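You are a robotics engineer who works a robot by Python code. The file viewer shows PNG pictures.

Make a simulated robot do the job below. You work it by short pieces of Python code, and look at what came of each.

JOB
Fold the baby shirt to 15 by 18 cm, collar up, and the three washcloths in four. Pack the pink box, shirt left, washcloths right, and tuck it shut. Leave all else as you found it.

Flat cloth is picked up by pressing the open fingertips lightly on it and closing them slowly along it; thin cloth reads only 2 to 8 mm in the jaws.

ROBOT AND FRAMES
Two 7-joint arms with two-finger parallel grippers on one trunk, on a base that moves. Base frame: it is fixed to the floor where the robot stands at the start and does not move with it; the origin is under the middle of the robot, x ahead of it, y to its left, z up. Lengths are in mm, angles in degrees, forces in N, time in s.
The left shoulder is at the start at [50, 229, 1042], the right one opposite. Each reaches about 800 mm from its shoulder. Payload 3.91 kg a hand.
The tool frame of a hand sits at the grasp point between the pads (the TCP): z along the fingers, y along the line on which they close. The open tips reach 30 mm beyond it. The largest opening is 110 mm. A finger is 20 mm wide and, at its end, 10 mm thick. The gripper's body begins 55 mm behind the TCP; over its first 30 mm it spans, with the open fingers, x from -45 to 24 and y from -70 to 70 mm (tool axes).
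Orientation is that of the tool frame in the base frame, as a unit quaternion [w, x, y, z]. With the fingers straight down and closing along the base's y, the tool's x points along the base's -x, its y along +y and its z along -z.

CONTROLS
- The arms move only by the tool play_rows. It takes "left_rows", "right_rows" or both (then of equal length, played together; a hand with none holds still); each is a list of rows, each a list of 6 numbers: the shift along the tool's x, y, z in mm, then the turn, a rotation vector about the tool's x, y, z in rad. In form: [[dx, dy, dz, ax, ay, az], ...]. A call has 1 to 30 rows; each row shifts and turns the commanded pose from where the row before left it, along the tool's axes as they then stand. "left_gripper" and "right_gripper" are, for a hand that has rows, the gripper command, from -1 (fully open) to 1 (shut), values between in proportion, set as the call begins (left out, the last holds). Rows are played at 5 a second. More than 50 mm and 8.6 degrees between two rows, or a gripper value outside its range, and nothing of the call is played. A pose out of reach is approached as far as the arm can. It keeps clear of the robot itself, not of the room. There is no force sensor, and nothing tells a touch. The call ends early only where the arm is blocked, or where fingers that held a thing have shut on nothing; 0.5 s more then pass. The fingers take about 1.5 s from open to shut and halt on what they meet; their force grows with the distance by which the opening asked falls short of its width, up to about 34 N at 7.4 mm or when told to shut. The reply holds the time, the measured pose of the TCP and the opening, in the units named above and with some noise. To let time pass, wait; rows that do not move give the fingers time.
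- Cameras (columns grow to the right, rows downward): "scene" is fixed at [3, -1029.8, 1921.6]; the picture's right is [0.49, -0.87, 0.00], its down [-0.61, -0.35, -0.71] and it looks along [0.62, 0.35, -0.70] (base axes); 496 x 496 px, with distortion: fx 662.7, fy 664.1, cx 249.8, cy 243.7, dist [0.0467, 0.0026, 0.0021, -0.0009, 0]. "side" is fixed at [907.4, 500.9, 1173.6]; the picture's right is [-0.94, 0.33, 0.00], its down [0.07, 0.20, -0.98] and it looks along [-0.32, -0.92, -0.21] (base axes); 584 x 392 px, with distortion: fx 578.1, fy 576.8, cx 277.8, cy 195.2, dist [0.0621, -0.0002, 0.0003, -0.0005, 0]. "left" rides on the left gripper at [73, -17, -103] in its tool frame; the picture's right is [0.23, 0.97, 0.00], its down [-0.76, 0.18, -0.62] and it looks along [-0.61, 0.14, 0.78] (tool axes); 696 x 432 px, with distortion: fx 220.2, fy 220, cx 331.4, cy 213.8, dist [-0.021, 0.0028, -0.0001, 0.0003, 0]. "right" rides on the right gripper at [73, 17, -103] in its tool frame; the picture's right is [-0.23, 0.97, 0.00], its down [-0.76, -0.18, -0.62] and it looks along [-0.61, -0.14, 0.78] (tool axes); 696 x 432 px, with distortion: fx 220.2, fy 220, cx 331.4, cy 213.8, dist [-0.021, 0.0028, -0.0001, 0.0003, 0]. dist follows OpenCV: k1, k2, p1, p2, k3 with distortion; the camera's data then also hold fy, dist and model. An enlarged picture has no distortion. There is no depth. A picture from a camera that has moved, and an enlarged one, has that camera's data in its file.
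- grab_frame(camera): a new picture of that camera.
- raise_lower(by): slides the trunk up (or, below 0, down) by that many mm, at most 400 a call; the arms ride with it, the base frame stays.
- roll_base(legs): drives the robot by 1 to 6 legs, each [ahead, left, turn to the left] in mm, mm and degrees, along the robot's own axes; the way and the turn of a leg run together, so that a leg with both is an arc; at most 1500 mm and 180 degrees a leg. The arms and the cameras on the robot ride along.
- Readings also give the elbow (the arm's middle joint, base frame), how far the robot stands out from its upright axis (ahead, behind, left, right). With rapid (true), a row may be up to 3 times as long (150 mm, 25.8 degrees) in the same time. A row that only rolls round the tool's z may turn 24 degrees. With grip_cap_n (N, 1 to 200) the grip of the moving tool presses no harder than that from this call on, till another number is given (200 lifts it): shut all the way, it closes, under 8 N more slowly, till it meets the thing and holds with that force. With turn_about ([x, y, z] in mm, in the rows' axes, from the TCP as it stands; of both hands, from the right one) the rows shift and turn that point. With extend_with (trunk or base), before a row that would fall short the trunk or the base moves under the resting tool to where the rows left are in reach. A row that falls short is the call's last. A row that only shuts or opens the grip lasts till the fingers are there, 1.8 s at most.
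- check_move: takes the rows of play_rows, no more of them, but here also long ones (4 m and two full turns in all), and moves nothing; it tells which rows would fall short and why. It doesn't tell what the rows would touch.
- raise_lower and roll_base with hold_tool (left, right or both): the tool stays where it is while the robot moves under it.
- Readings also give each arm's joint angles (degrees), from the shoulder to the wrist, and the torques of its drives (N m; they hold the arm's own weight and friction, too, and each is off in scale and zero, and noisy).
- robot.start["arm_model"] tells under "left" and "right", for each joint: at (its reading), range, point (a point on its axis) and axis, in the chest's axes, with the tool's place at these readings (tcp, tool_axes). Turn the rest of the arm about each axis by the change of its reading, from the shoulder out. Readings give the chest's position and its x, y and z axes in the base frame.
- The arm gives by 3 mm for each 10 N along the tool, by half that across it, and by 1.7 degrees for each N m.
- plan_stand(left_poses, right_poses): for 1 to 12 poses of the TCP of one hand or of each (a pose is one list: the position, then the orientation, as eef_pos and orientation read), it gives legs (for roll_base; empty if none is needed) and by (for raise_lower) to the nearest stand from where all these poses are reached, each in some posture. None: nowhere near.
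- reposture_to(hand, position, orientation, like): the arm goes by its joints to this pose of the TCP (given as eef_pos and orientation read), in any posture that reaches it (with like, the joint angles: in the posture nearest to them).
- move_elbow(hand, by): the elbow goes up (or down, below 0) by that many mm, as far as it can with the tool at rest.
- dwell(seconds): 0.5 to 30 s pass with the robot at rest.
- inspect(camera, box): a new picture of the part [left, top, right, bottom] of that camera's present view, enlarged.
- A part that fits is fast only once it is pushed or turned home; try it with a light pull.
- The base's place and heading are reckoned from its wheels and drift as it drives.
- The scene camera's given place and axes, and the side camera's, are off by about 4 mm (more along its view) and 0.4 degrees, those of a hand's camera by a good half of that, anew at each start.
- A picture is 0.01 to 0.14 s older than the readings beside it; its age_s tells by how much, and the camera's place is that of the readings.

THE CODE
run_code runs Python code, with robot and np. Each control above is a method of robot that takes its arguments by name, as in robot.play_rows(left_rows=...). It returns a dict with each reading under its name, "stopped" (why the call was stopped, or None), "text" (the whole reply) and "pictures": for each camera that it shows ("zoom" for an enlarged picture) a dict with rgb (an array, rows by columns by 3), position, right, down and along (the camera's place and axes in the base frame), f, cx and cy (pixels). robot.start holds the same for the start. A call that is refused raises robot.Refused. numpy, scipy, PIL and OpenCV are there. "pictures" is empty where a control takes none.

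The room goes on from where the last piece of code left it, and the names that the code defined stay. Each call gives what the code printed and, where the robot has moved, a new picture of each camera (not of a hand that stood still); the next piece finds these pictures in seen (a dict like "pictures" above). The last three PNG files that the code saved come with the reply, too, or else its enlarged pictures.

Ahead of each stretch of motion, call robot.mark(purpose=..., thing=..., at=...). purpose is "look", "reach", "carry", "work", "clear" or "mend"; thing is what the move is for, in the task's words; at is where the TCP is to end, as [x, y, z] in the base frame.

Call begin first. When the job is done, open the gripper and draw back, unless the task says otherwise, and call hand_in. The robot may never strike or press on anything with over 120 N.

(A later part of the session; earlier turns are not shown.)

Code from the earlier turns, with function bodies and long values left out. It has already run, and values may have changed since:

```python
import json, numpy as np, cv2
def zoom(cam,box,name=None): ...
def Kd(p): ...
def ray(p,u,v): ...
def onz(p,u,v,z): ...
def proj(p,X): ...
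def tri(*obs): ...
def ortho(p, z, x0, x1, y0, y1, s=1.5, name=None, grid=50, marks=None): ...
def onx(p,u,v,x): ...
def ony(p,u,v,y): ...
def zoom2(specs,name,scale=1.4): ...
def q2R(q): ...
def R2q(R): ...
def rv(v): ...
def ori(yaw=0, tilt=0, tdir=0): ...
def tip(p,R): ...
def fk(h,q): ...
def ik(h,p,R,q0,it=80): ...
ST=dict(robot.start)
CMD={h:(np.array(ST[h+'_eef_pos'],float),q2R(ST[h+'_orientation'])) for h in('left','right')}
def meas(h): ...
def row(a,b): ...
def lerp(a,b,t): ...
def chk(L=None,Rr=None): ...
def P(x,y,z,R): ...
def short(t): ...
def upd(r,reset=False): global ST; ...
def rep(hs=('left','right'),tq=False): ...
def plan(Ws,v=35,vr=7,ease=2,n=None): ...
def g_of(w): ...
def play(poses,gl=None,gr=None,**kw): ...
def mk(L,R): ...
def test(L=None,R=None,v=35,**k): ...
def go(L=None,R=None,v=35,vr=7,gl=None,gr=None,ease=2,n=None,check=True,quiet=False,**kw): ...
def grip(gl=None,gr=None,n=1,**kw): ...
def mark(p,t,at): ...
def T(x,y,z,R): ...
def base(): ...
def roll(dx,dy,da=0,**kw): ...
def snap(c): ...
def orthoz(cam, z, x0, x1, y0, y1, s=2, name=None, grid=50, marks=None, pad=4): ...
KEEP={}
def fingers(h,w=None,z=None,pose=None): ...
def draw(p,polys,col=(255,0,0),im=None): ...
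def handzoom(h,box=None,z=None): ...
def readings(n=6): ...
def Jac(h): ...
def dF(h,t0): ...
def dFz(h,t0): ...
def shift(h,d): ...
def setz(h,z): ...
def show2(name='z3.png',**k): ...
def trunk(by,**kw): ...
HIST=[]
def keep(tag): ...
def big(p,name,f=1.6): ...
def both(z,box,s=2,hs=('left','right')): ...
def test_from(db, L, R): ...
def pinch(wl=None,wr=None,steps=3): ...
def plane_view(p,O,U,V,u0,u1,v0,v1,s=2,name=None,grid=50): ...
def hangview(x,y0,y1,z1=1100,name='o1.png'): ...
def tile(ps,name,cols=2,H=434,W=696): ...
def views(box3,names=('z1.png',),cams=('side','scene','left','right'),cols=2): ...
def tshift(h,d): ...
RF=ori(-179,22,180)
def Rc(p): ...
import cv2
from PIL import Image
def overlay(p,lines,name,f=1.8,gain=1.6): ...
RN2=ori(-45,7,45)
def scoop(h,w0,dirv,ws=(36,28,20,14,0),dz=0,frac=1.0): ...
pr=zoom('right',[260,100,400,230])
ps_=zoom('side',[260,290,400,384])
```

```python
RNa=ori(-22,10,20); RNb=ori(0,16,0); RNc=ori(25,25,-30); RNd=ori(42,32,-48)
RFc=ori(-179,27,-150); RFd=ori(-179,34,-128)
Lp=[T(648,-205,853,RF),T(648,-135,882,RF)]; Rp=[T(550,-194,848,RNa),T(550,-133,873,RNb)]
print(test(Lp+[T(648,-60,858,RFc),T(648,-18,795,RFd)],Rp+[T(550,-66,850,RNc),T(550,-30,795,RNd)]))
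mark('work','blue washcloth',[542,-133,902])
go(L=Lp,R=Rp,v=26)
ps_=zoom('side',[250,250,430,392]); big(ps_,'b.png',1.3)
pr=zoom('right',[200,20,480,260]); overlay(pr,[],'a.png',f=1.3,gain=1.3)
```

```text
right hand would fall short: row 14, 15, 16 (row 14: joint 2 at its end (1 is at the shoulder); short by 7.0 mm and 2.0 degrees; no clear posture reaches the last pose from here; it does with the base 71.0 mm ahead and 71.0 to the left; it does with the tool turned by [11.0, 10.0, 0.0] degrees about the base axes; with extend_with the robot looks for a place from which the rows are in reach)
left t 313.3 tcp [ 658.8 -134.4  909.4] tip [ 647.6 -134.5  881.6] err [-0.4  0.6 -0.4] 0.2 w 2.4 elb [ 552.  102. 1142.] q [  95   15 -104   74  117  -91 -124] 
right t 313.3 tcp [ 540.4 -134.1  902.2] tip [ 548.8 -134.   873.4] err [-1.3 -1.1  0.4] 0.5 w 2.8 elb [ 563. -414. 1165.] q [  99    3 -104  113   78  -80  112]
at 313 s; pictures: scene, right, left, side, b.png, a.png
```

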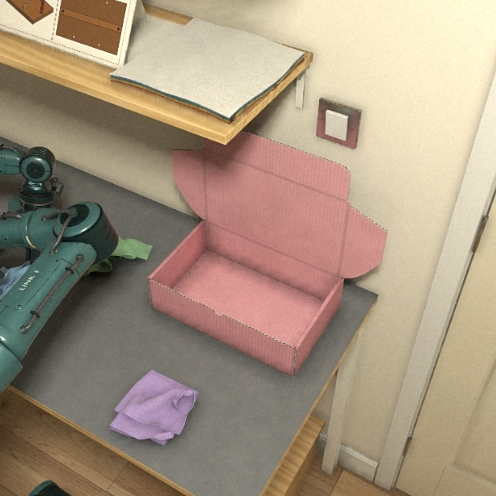

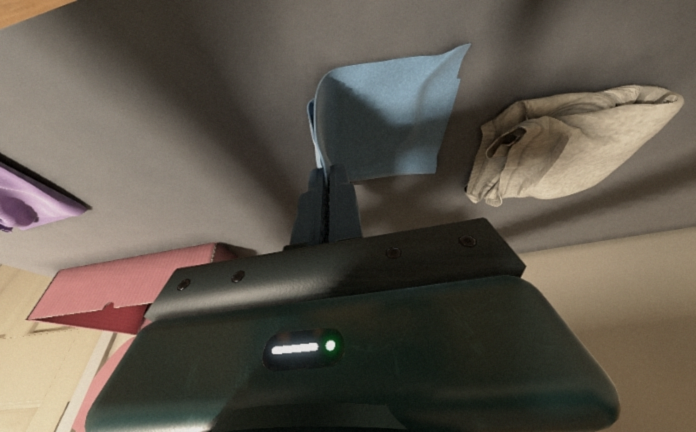

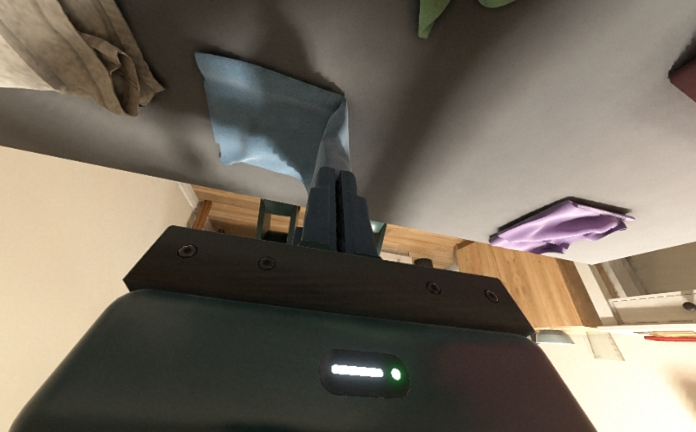

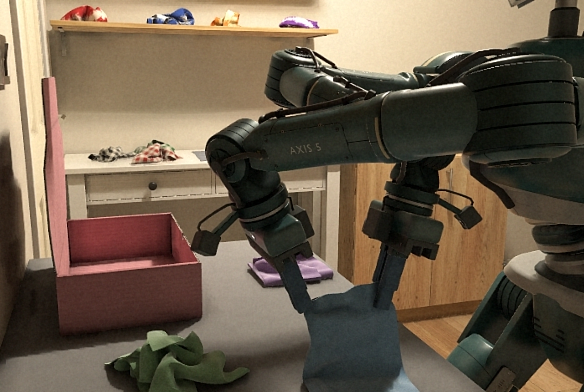

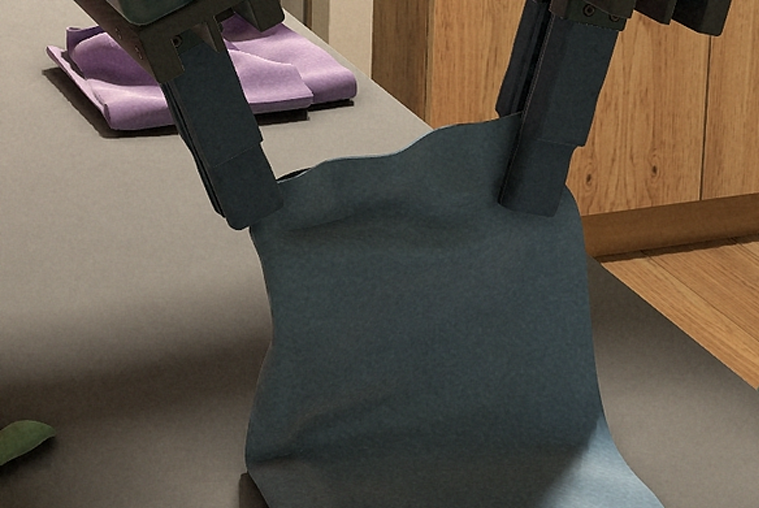

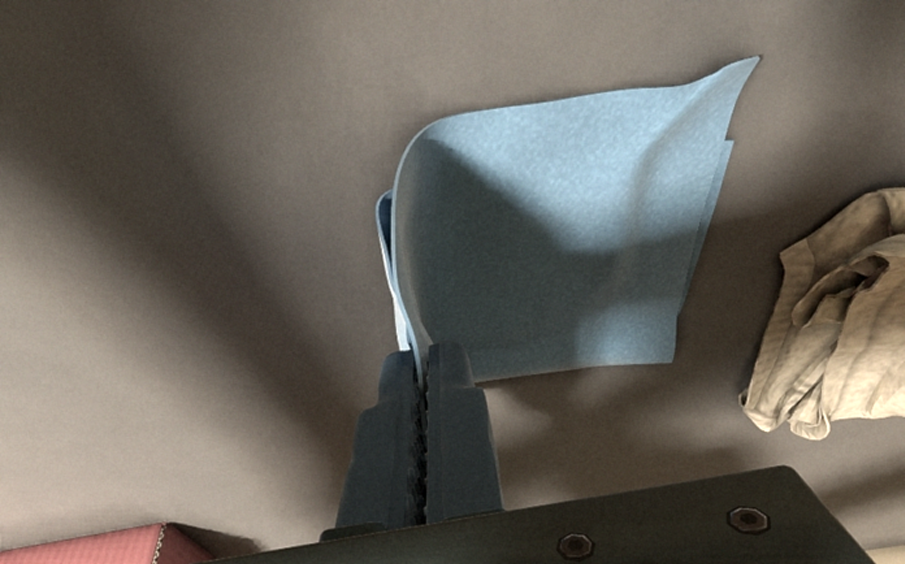

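```python
both(785,(490,690,-170,50),3.5)
for tl,td in [(25,-30),(20,-30),(18,-10),(15,-45)]:
    RNd=ori(42,tl,td)
    print(tl,td,test([T(648,-60,858,RFc),T(648,-18,795,RFd)],[T(550,-66,850,ori(25,18,-15)),T(550,-33,795,RNd)])[:150])
```

```text
25 -30 every row is in reach
20 -30 every row is in reach
18 -10 every row is in reach
15 -45 every row is in reach
at 313 s; pictures: scene, side, o1.png, o2.png
```

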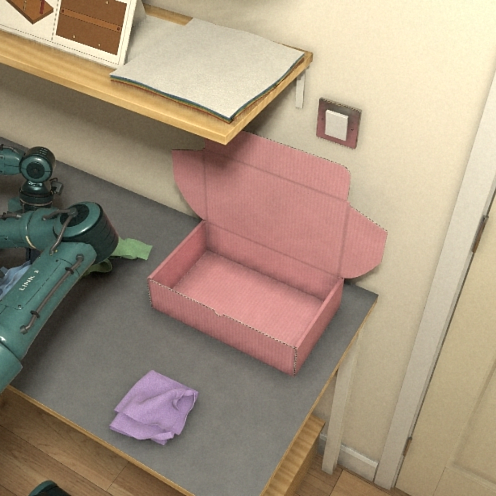

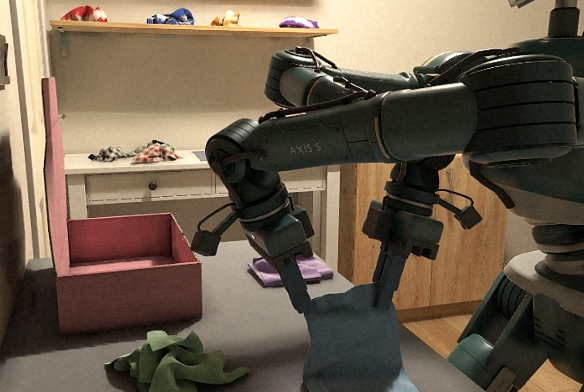

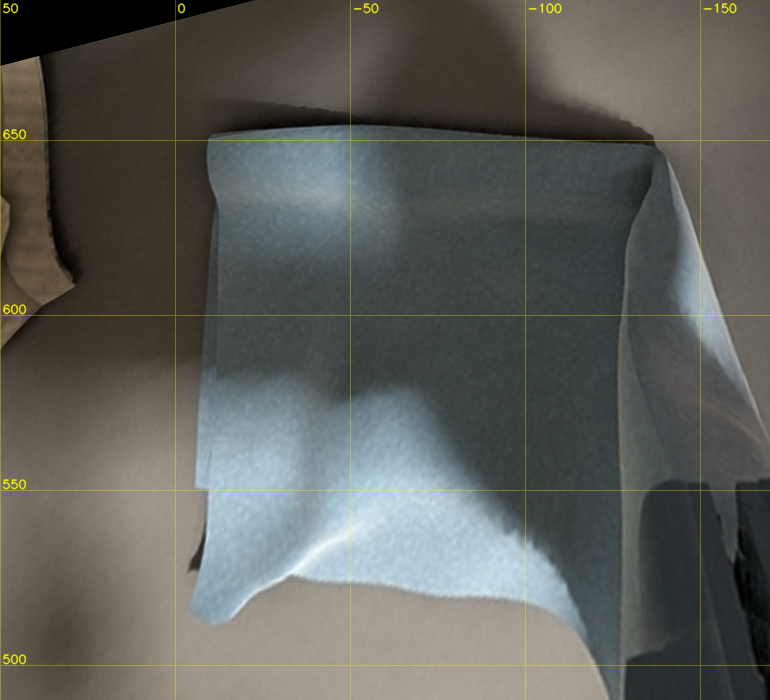

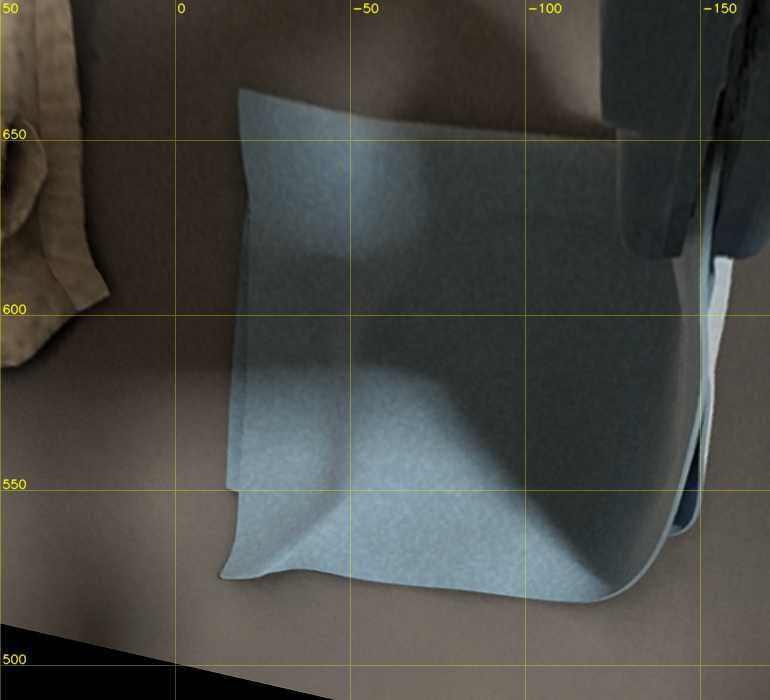

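```python
RNd=ori(42,25,-30)
mark('work','blue washcloth',[545,-40,825])
go(L=[T(650,-72,862,RFc),T(652,-36,826,RFd),T(652,-25,801,RFd)],R=[T(552,-84,855,ori(25,20,-15)),T(553,-55,822,RNd),T(554,-45,798,RNd)],v=24)
ps_=zoom('side',[270,280,440,392]); big(ps_,'b.png',1.3)
pr=zoom('right',[200,40,480,260]); pl=zoom('left',[200,40,480,260]); tile([pl,pr],'a.png')
```

```text
left t 315.8 tcp [661.3 -10.7 825.3] tip [650.9 -23.8 800.4] err [-1.   1.1 -0.6] 0.3 w 2.4 elb [ 487.  229. 1076.] q [  80   42 -100   78  121  -76 -152] 
right t 315.8 tcp [542.2 -39.2 826.1] tip [553.4 -45.4 798.9] err [-0.8 -0.5  0.9] 0.5 w 2.8 elb [ 530. -281. 1089.] q [  85  -23 -109   81   70  -91   66]
at 316 s; pictures: scene, right, left, side, b.png, a.png
```

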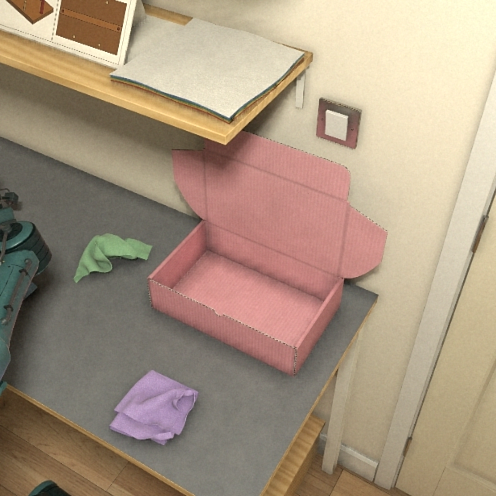

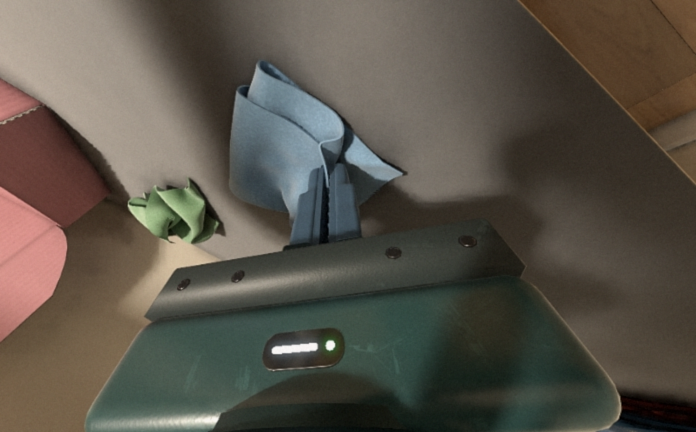

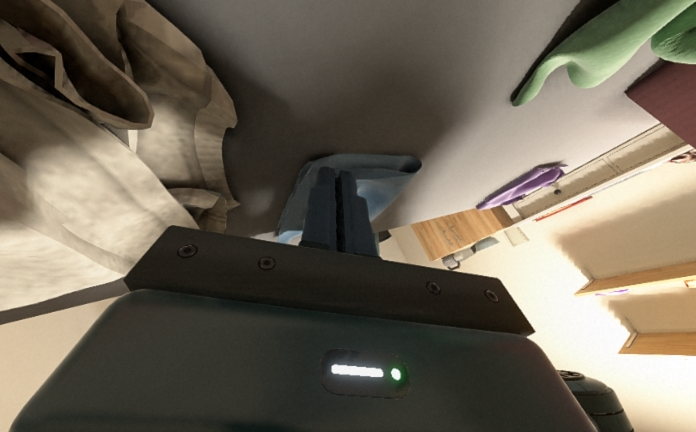

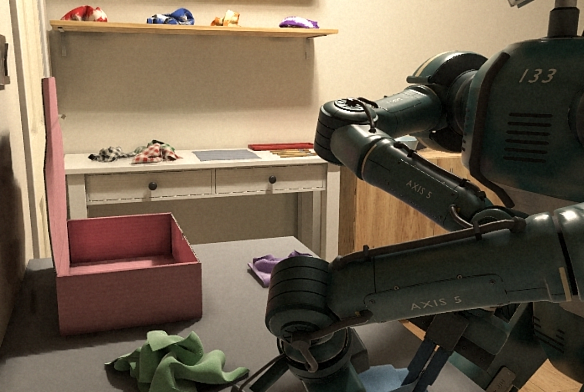

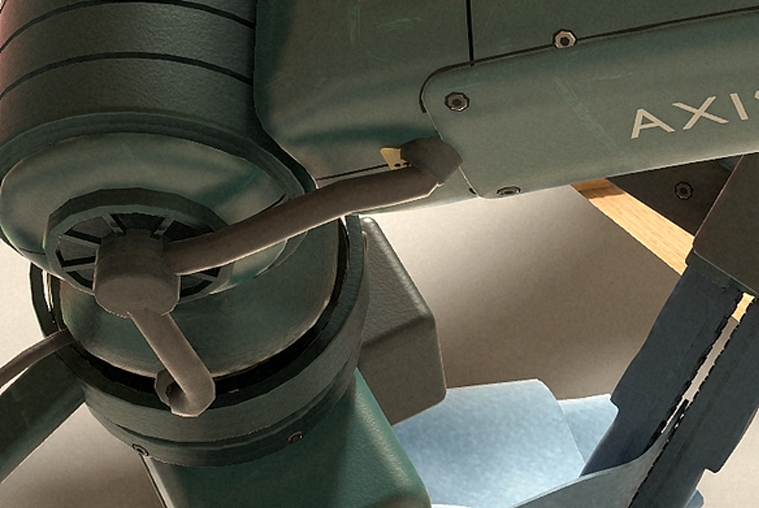

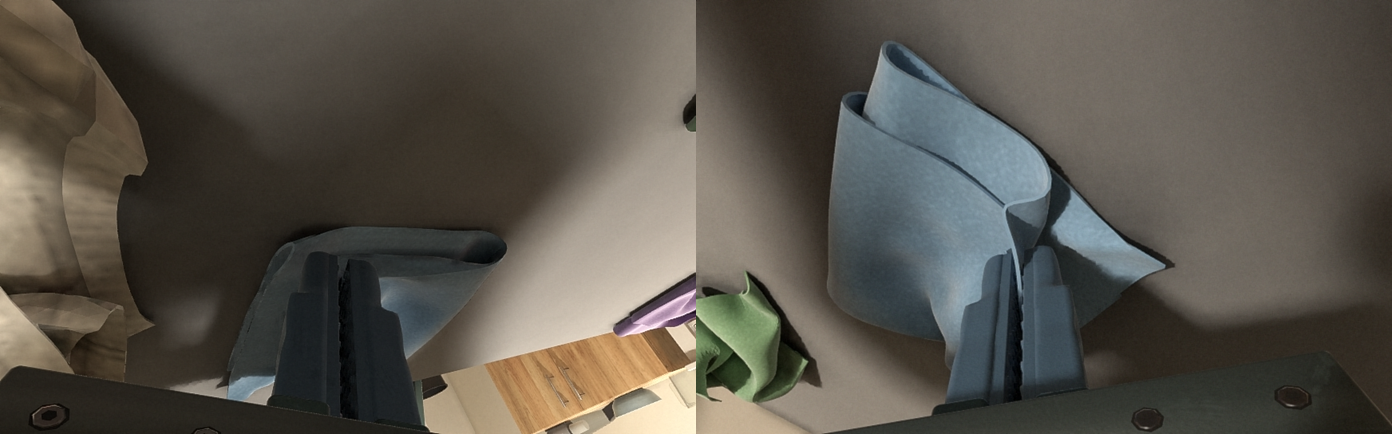

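```python
both(792,(490,690,-170,50),3.5)
```

```text
at 316 s; pictures: o1.png, o2.png
```

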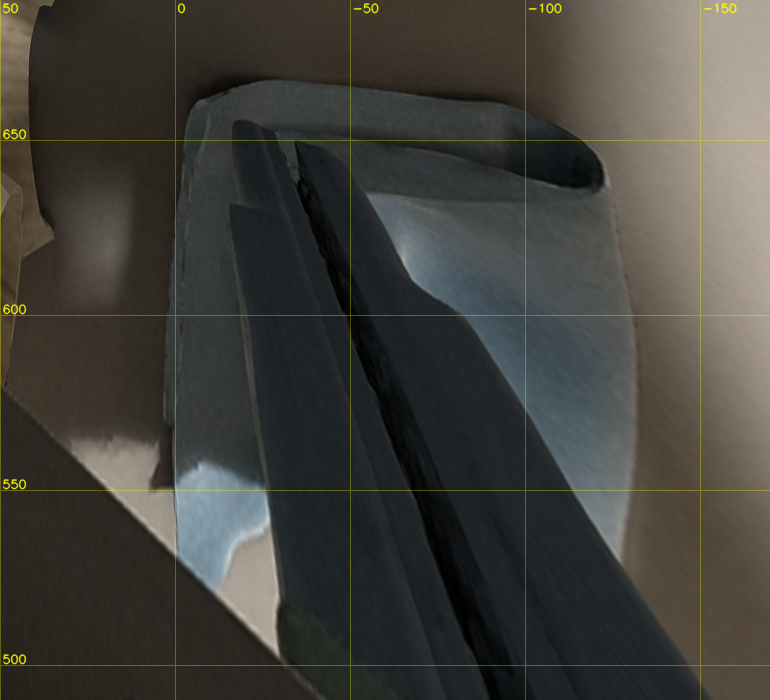

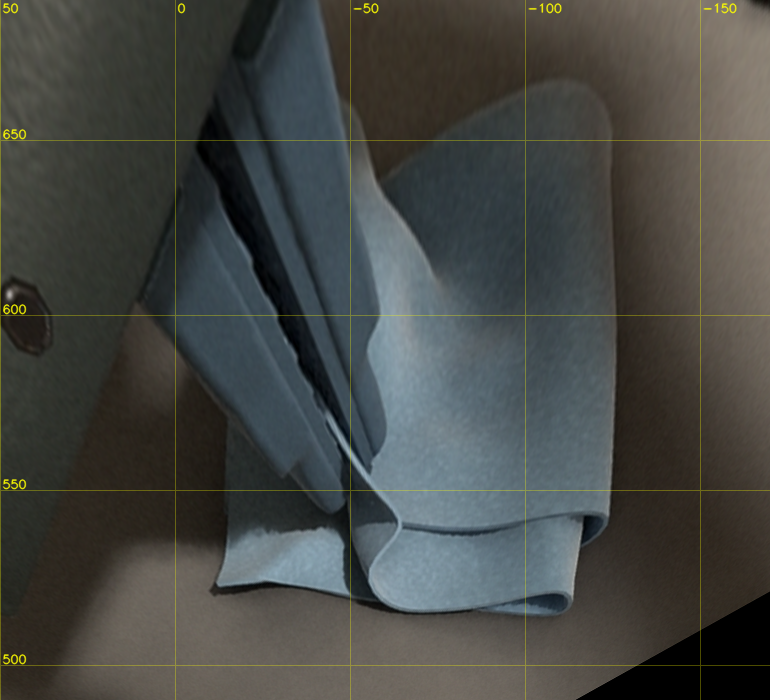

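```python
mark('work','blue washcloth',[542,-36,821])
go(L=[T(653,-20,797,RFd)],R=[T(553,-42,794,RNd)],v=12,quiet=True)
mark('clear','blue washcloth',[560,-150,960])
grip(20,22,n=2)
Lp=[tshift(CMD['left'],[0,0,-30]) if False else T(663,-6,825,RFd),T(670,-10,900,ori(-150,15,-150))]
Rp=[T(541,-33,824,RNd),T(520,-120,900,ori(35,10,-30))]
go(L=Lp,R=Rp,v=30)
both(795,(490,690,-170,50),3.5)
ps_=zoom('side',[270,280,440,392]); big(ps_,'b.png',1.3)
```

```text
left t 319.4 tcp [676.3  -5.8 928.8] tip [669.8  -9.8 899.8] err [-0.4  0.3 -0.2] 0.4 w 20.4 elb [ 497.  219. 1156.] q [  99   39 -105   87  112  -85 -106] 
right t 319.4 tcp [ 514.8 -118.9  930. ] tip [ 519.3 -121.3  900.4] err [-0.7 -1.5  0.5] 0.4 w 21.8 elb [ 565. -394. 1106.] q [  87   -1  -88  107   81 -100   73]
at 319 s; pictures: scene, right, left, side, o1.png, o2.png, b.png
```

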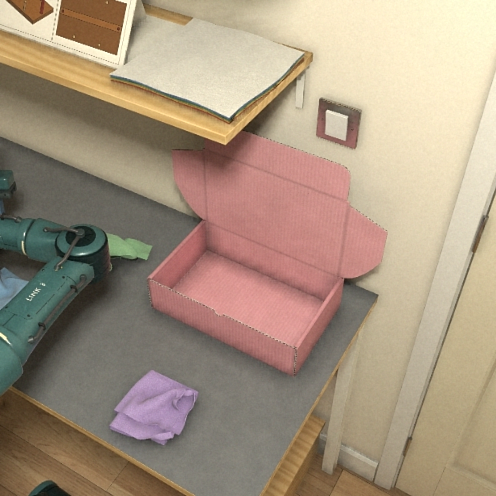

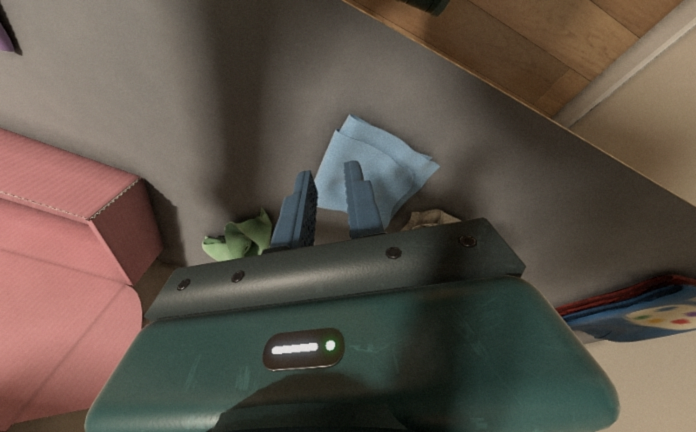

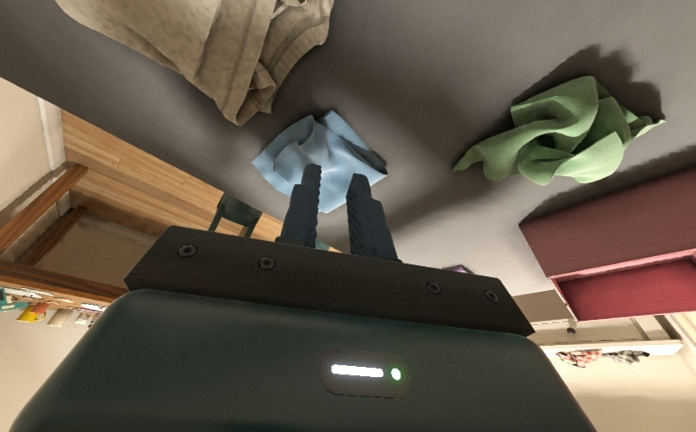

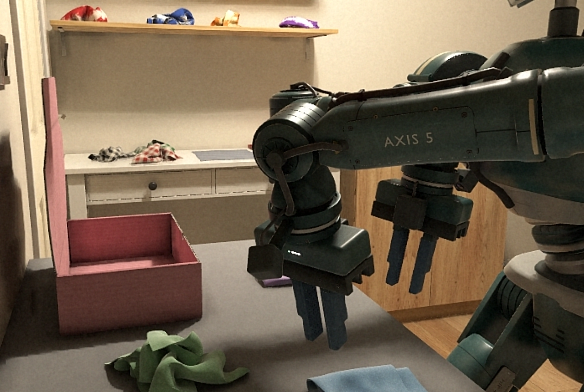

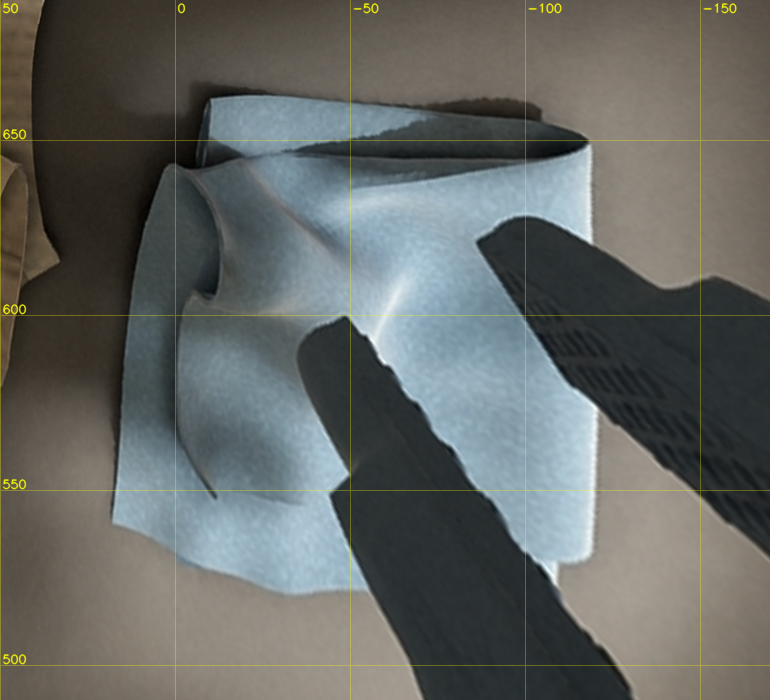

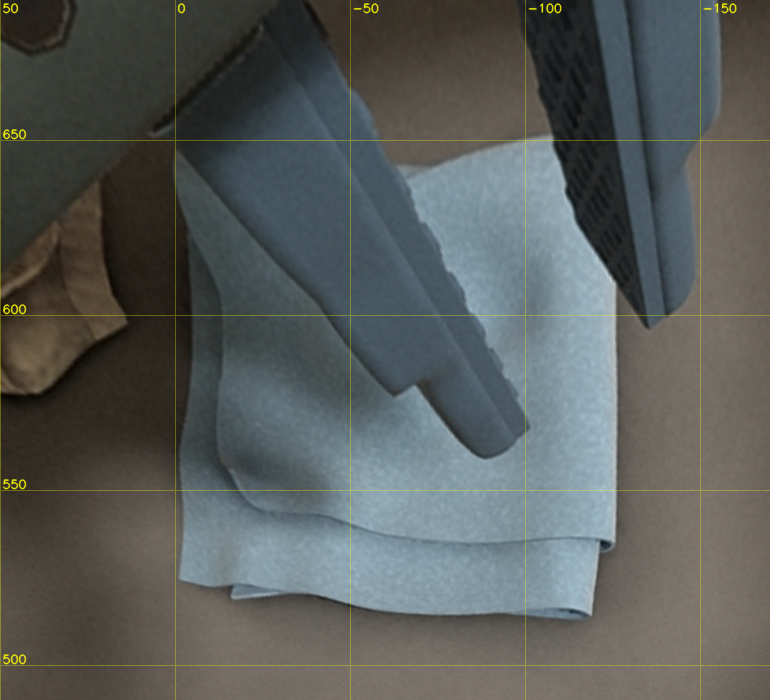

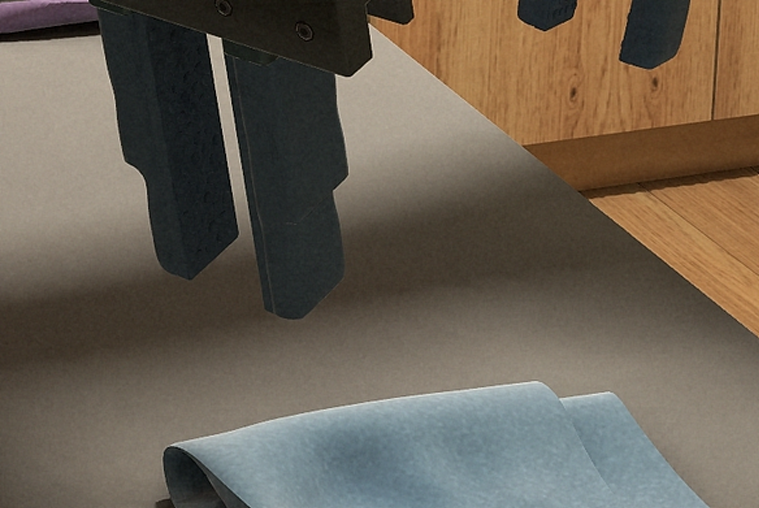

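```python
keep('blue_done')
g1=zoom('left',[440,60,680,210]); g2=zoom('side',[95,320,255,392]); g3=zoom('scene',[68,215,160,295]); g4=zoom('right',[190,195,290,275])
KEEP['green2']=(g1,g2,g3,g4)
G={'G1':(708,-180,785),'G2':(832,-178,835),'G3':(787,-132,787),'G4':(886,-260,786)}
def annot(p,G,name,f=1.8,gain=1.3):
    im=np.clip(p['rgb'].astype(float)*gain,0,255).astype(np.uint8)
    im=cv2.resize(im,None,fx=f,fy=f,interpolation=cv2.INTER_CUBIC)
    for k,X in G.items():
        q=proj(p,np.array(X,float))[0]*f
        cv2.circle(im,(int(q[0]),int(q[1])),4,(255,0,0),1); cv2.putText(im,k,(int(q[0])+6,int(q[1])-6),cv2.FONT_HERSHEY_SIMPLEX,0.5,(255,255,0),1)
    Image.fromarray(im).save(name)
annot(g1,G,'a.png'); annot(g2,G,'b.png'); annot(g3,G,'c.png',gain=1)
```

```text
at 319 s; pictures: a.png, b.png, c.png
```

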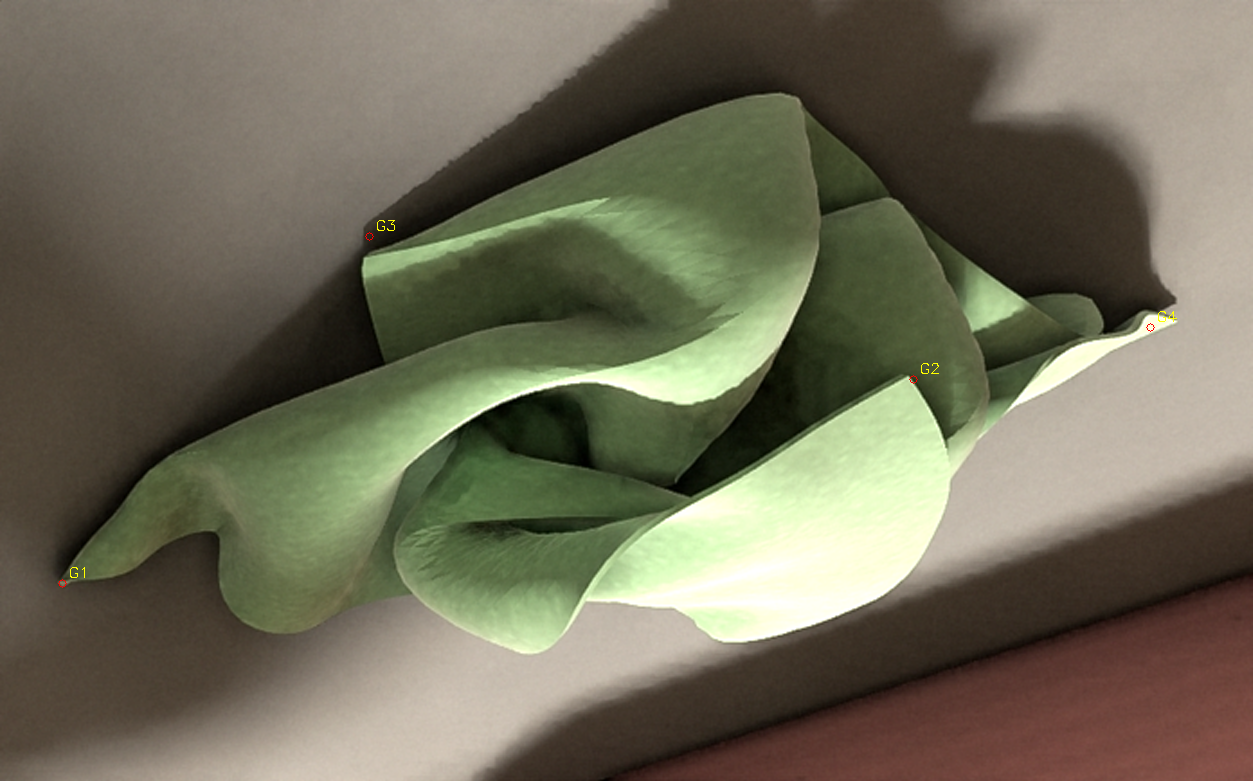

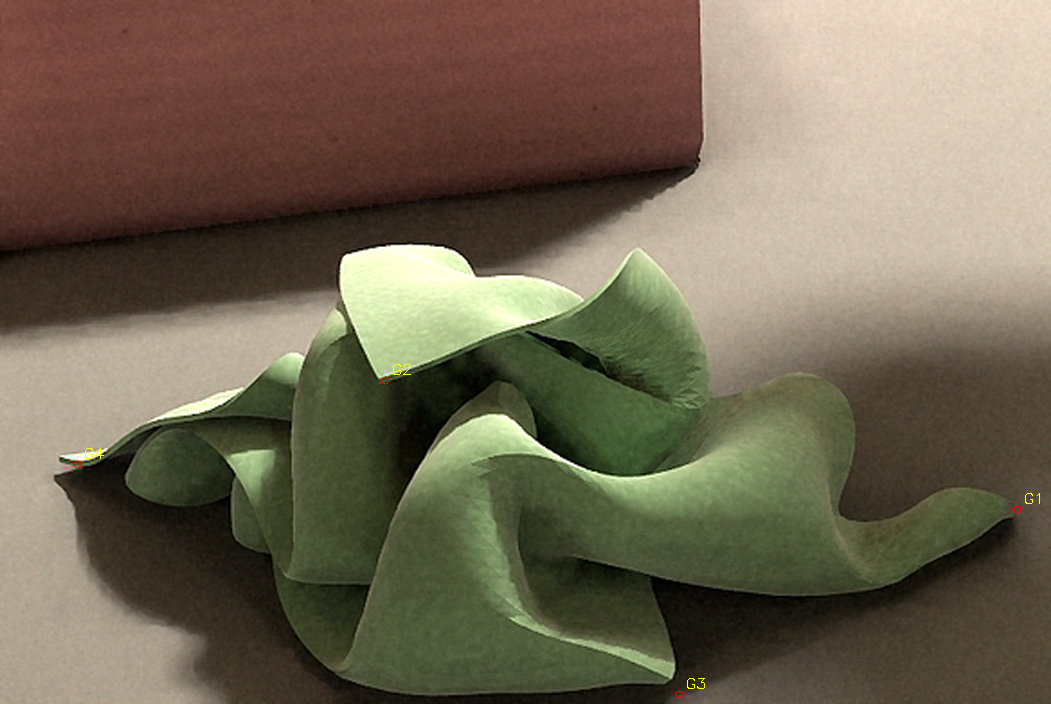

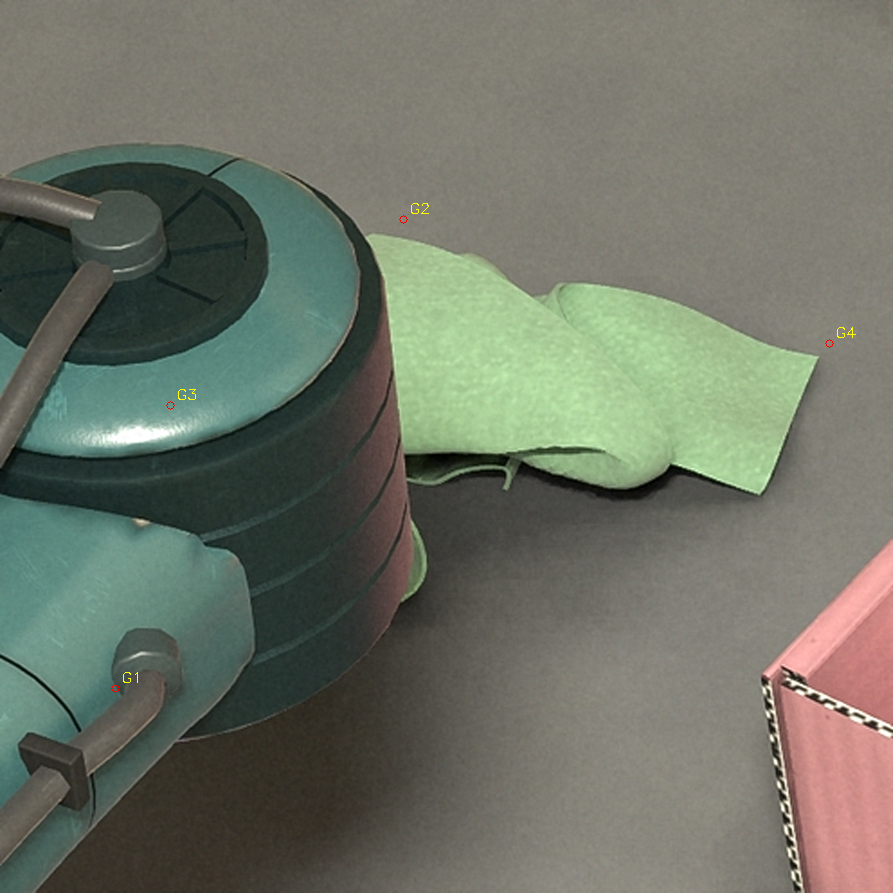

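```python
f=1.8
def TT(a,b): 
    X,e=tri((g1,a[0]/f,a[1]/f),(g2,b[0]/f,b[1]/f)); return np.round(X,1),np.round(e,1)
print('G2',TT((908,376),(380,378)))
print('G1',TT((63,582),(1017,508)))
print('peak',TT((535,652),(637,250)))
print('hump',TT((290,632),(800,374)))
# edge matching by epipolar search
def match(ca,cb):
    A=np.concatenate([np.linspace(a,b,8,endpoint=False) for a,b in zip(ca[:-1],ca[1:])]); out=[]
    B=np.concatenate([np.linspace(a,b,30) for a,b in zip(cb[:-1],cb[1:])])
    for a in A[::4]:
        r=[tri((g1,a[0]/f,a[1]/f),(g2,b[0]/f,b[1]/f)) for b in B]
        i=int(np.argmin([x[1][0] for x in r])); out.append(np.r_[r[i][0],r[i][1][0]])
    return np.round(out,1)
print(match([(908,376),(800,440),(680,507),(620,550),(585,603)],[(380,378),(460,352),(530,330),(590,300),(637,250)]))
print(match([(908,376),(935,420),(948,480),(935,540)],[(380,378),(355,330),(340,280),(345,255)]))
orthoz(g1,836,740,900,-270,-120,5,'a.png',grid=20)
orthoz(HIST['blue_done']['right'] if 'blue_done' in HIST and isinstance(HIST['blue_done'],dict) else 'right',785,680,800,-240,-120,5,'b.png',grid=20)
```

```text
G2 (array([ 832.5, -179. ,  834.2]), array([0.9, 0.9]))
G1 (array([ 708.5, -178.8,  786. ]), array([0., 0.]))
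peak (array([ 777.7, -208.5,  838.6]), array([0.9, 0.9]))
hump (array([ 743.8, -214.4,  803.7]), array([0.6, 0.6]))
[[ 8.278e+02 -1.659e+02  8.429e+02  0.000e+00]
 [ 8.219e+02 -1.679e+02  8.430e+02  0.000e+00]
 [ 8.158e+02 -1.704e+02  8.427e+02  0.000e+00]
 [ 8.081e+02 -1.705e+02  8.440e+02  0.000e+00]
 [ 7.977e+02 -1.598e+02  8.533e+02  0.000e+00]
 [ 7.950e+02 -1.679e+02  8.495e+02  3.000e-01]
 [ 7.929e+02 -1.812e+02  8.424e+02  8.000e-01]
 [ 7.904e+02 -1.932e+02  8.375e+02  2.000e-01]]
[[ 8.325e+02 -1.790e+02  8.342e+02  9.000e-01]
 [ 8.331e+02 -1.846e+02  8.342e+02  0.000e+00]
 [ 8.340e+02 -1.906e+02  8.352e+02  0.000e+00]
 [ 8.347e+02 -1.999e+02  8.348e+02  0.000e+00]
 [ 8.349e+02 -2.083e+02  8.354e+02  1.000e-01]
 [ 8.347e+02 -2.186e+02  8.342e+02  0.000e+00]]
Traceback (most recent call last):
  File "code112", line 18, in <module>
    orthoz(g1,836,740,900,-270,-120,5,'a.png',grid=20)
    ~~~~~~^^^^^^^^^^^^^^^^^^^^^^^^^^^^^^^^^^^^^^^^^^^^
  File "code11", line 6, in orthoz
    p=snap(cam);H,W=p['rgb'].shape[:2]
  File "code10", line 82, in snap
    p=robot.grab_frame(camera=c)['pictures'][c]; PICS[c]=p; return p
      ~~~~~~~~~~~~~~~~^^^^^^^^^^
Refused: Expecting ',' delimiter: line 1 column 200001 (char 200000)
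at 319 s; pictures: none, as the robot has not moved
```

```python
np.set_printoptions(suppress=True)
orthoz('left',836,740,900,-270,-120,5,'a.png',grid=20)
orthoz('left',787,680,800,-240,-120,6,'b.png',grid=20)
orthoz('right',787,680,800,-240,-120,6,'c.png',grid=20)
```

```text
at 319 s; pictures: a.png, b.png, c.png
```

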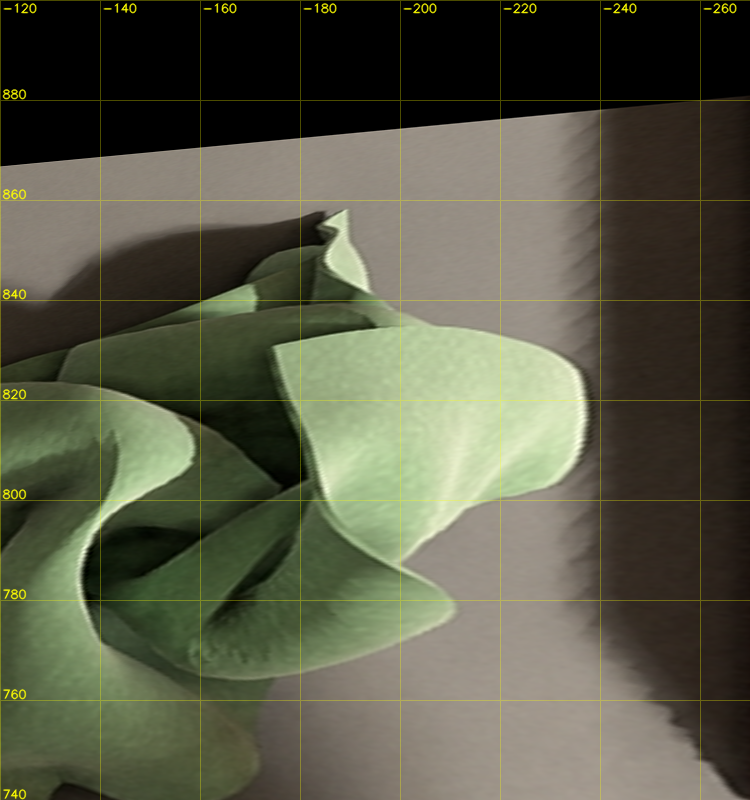

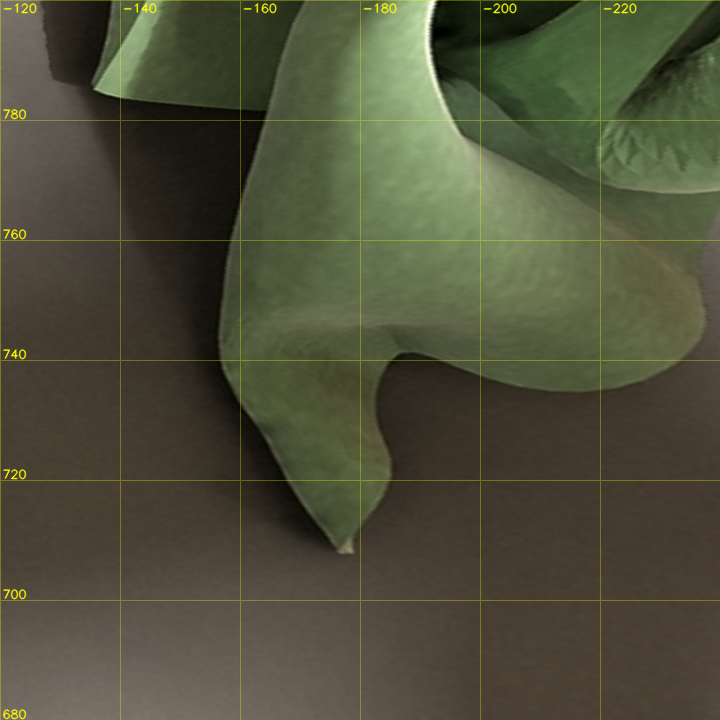

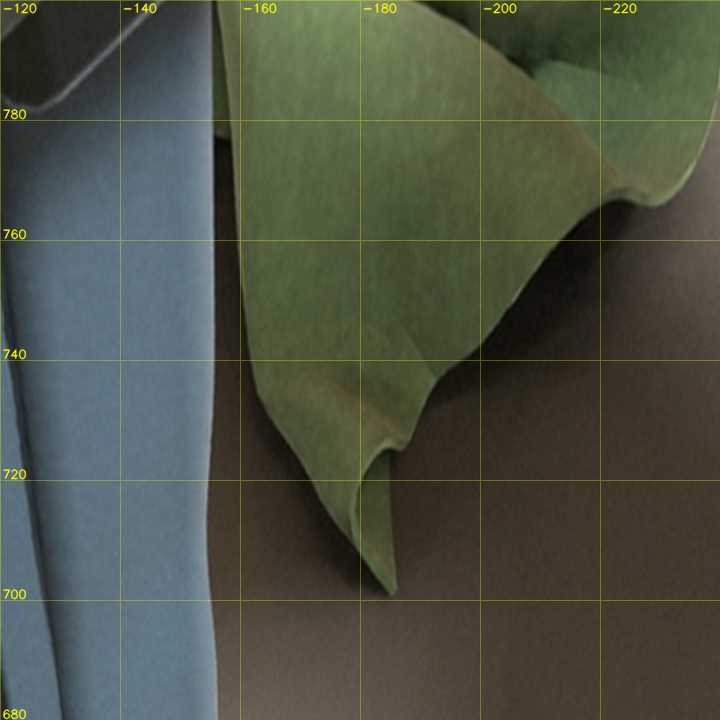

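```python
print('wall bottom',TT((890,198),(290,575)))
print('wall top',TT((985,400),(325,320)))
print('hump',TT((700,400),(500,385)), TT((820,240),(430,460)))
LG=ori(180,50,-90); RG=ori(15,20,15)
L1=[T(760,-90,900,ori(-170,35,-100)),T(823,-165,852,LG),T(823,-198,835,LG)]
R1=[T(640,-190,860,RG),T(718,-181,815,RG),T(722,-180,785,RG)]
print(test(L1,R1))
L2=L1+[T(760,-190,940,ori(-150,30,-90)),T(600,-175,1030,ori(-110,10,-90)),T(455,-172,1040,ori(-90))]
R2=R1+[T(650,-260,920,ori(40,15,15)),T(520,-370,1030,ori(70,10,60)),T(455,-400,1040,ori(90,12,90))]
print(test(L2,R2,v=60))
print(ST.keys() if isinstance(ST,dict) else type(ST))
```

```text
wall bottom (array([ 850.4, -182.5,  794.8]), array([1.2, 1.2]))
wall top (array([ 839.9, -189.7,  839.8]), array([3.5, 3.5]))
hump (array([ 810.9, -164.3,  834.6]), array([3., 3.])) (array([ 827.1, -143.3,  832.9]), array([2.8, 2.8]))
every row is in reach
every row is in reach
dict_keys(['stopped', 'text', 't', 'left_eef_pos', 'left_orientation', 'left_grip_width', 'left_joint angles', 'left_joint torques', 'left_elbow', 'right_eef_pos', 'right_orientation', 'right_grip_width', 'right_joint angles', 'right_joint torques', 'right_elbow', 'trunk travel left (down, up)', 'robot x, y, heading', 'stands out', 'chest position', 'chest axes', 'pictures', 'arm_model', "left joints allow a turn about the tool's z of", "right joints allow a turn about the tool's z of", 'stopped in row 1 (right hand)'])
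at 319 s; pictures: scene, side
```

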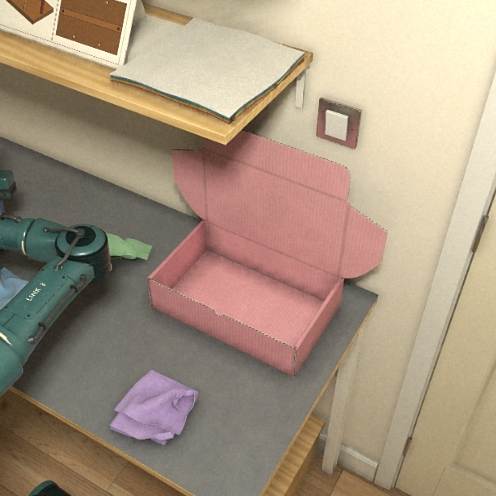

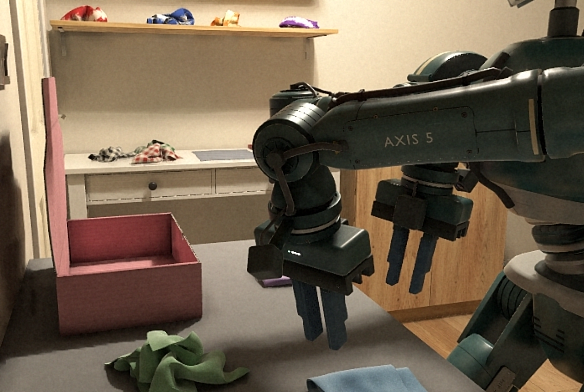

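```python
mark('reach','green washcloth',[824,-140,885])
go(L=[T(760,-80,905,ori(-170,35,-100)),T(824,-160,867,LG)],R=[T(630,-185,870,RG),T(714,-182,815,RG)],gl=26,gr=36,vr=9)
pl=zoom('left',[250,90,430,240]); pr=zoom('right',[250,90,430,240]); ps_=zoom('side',[95,285,255,392])
tile([pl,pr,ps_],'a.png')
orthoz('left',835,790,870,-230,-140,7,'b.png',grid=10)
orthoz('right',786,680,770,-225,-135,7,'c.png',grid=10)
```

```text
left t 321.8 tcp [ 822.9 -137.   886.9] tip [ 823.  -160.   867.6] err [-1.1  0.   0.6] 0.2 w 26.4 elb [ 542.  109. 1050.] q [  76   17  -81   41  127  -67 -170] 
right t 321.8 tcp [ 703.2 -185.9  842.9] tip [ 713.2 -183.1  814.8] err [-0.9 -1.2 -0.3] 0.4 w 35.8 elb [ 552. -489. 1055.] q [ 78  17 -92  92  60 -75  65]
at 322 s; pictures: scene, right, left, side, a.png, b.png, c.png
```

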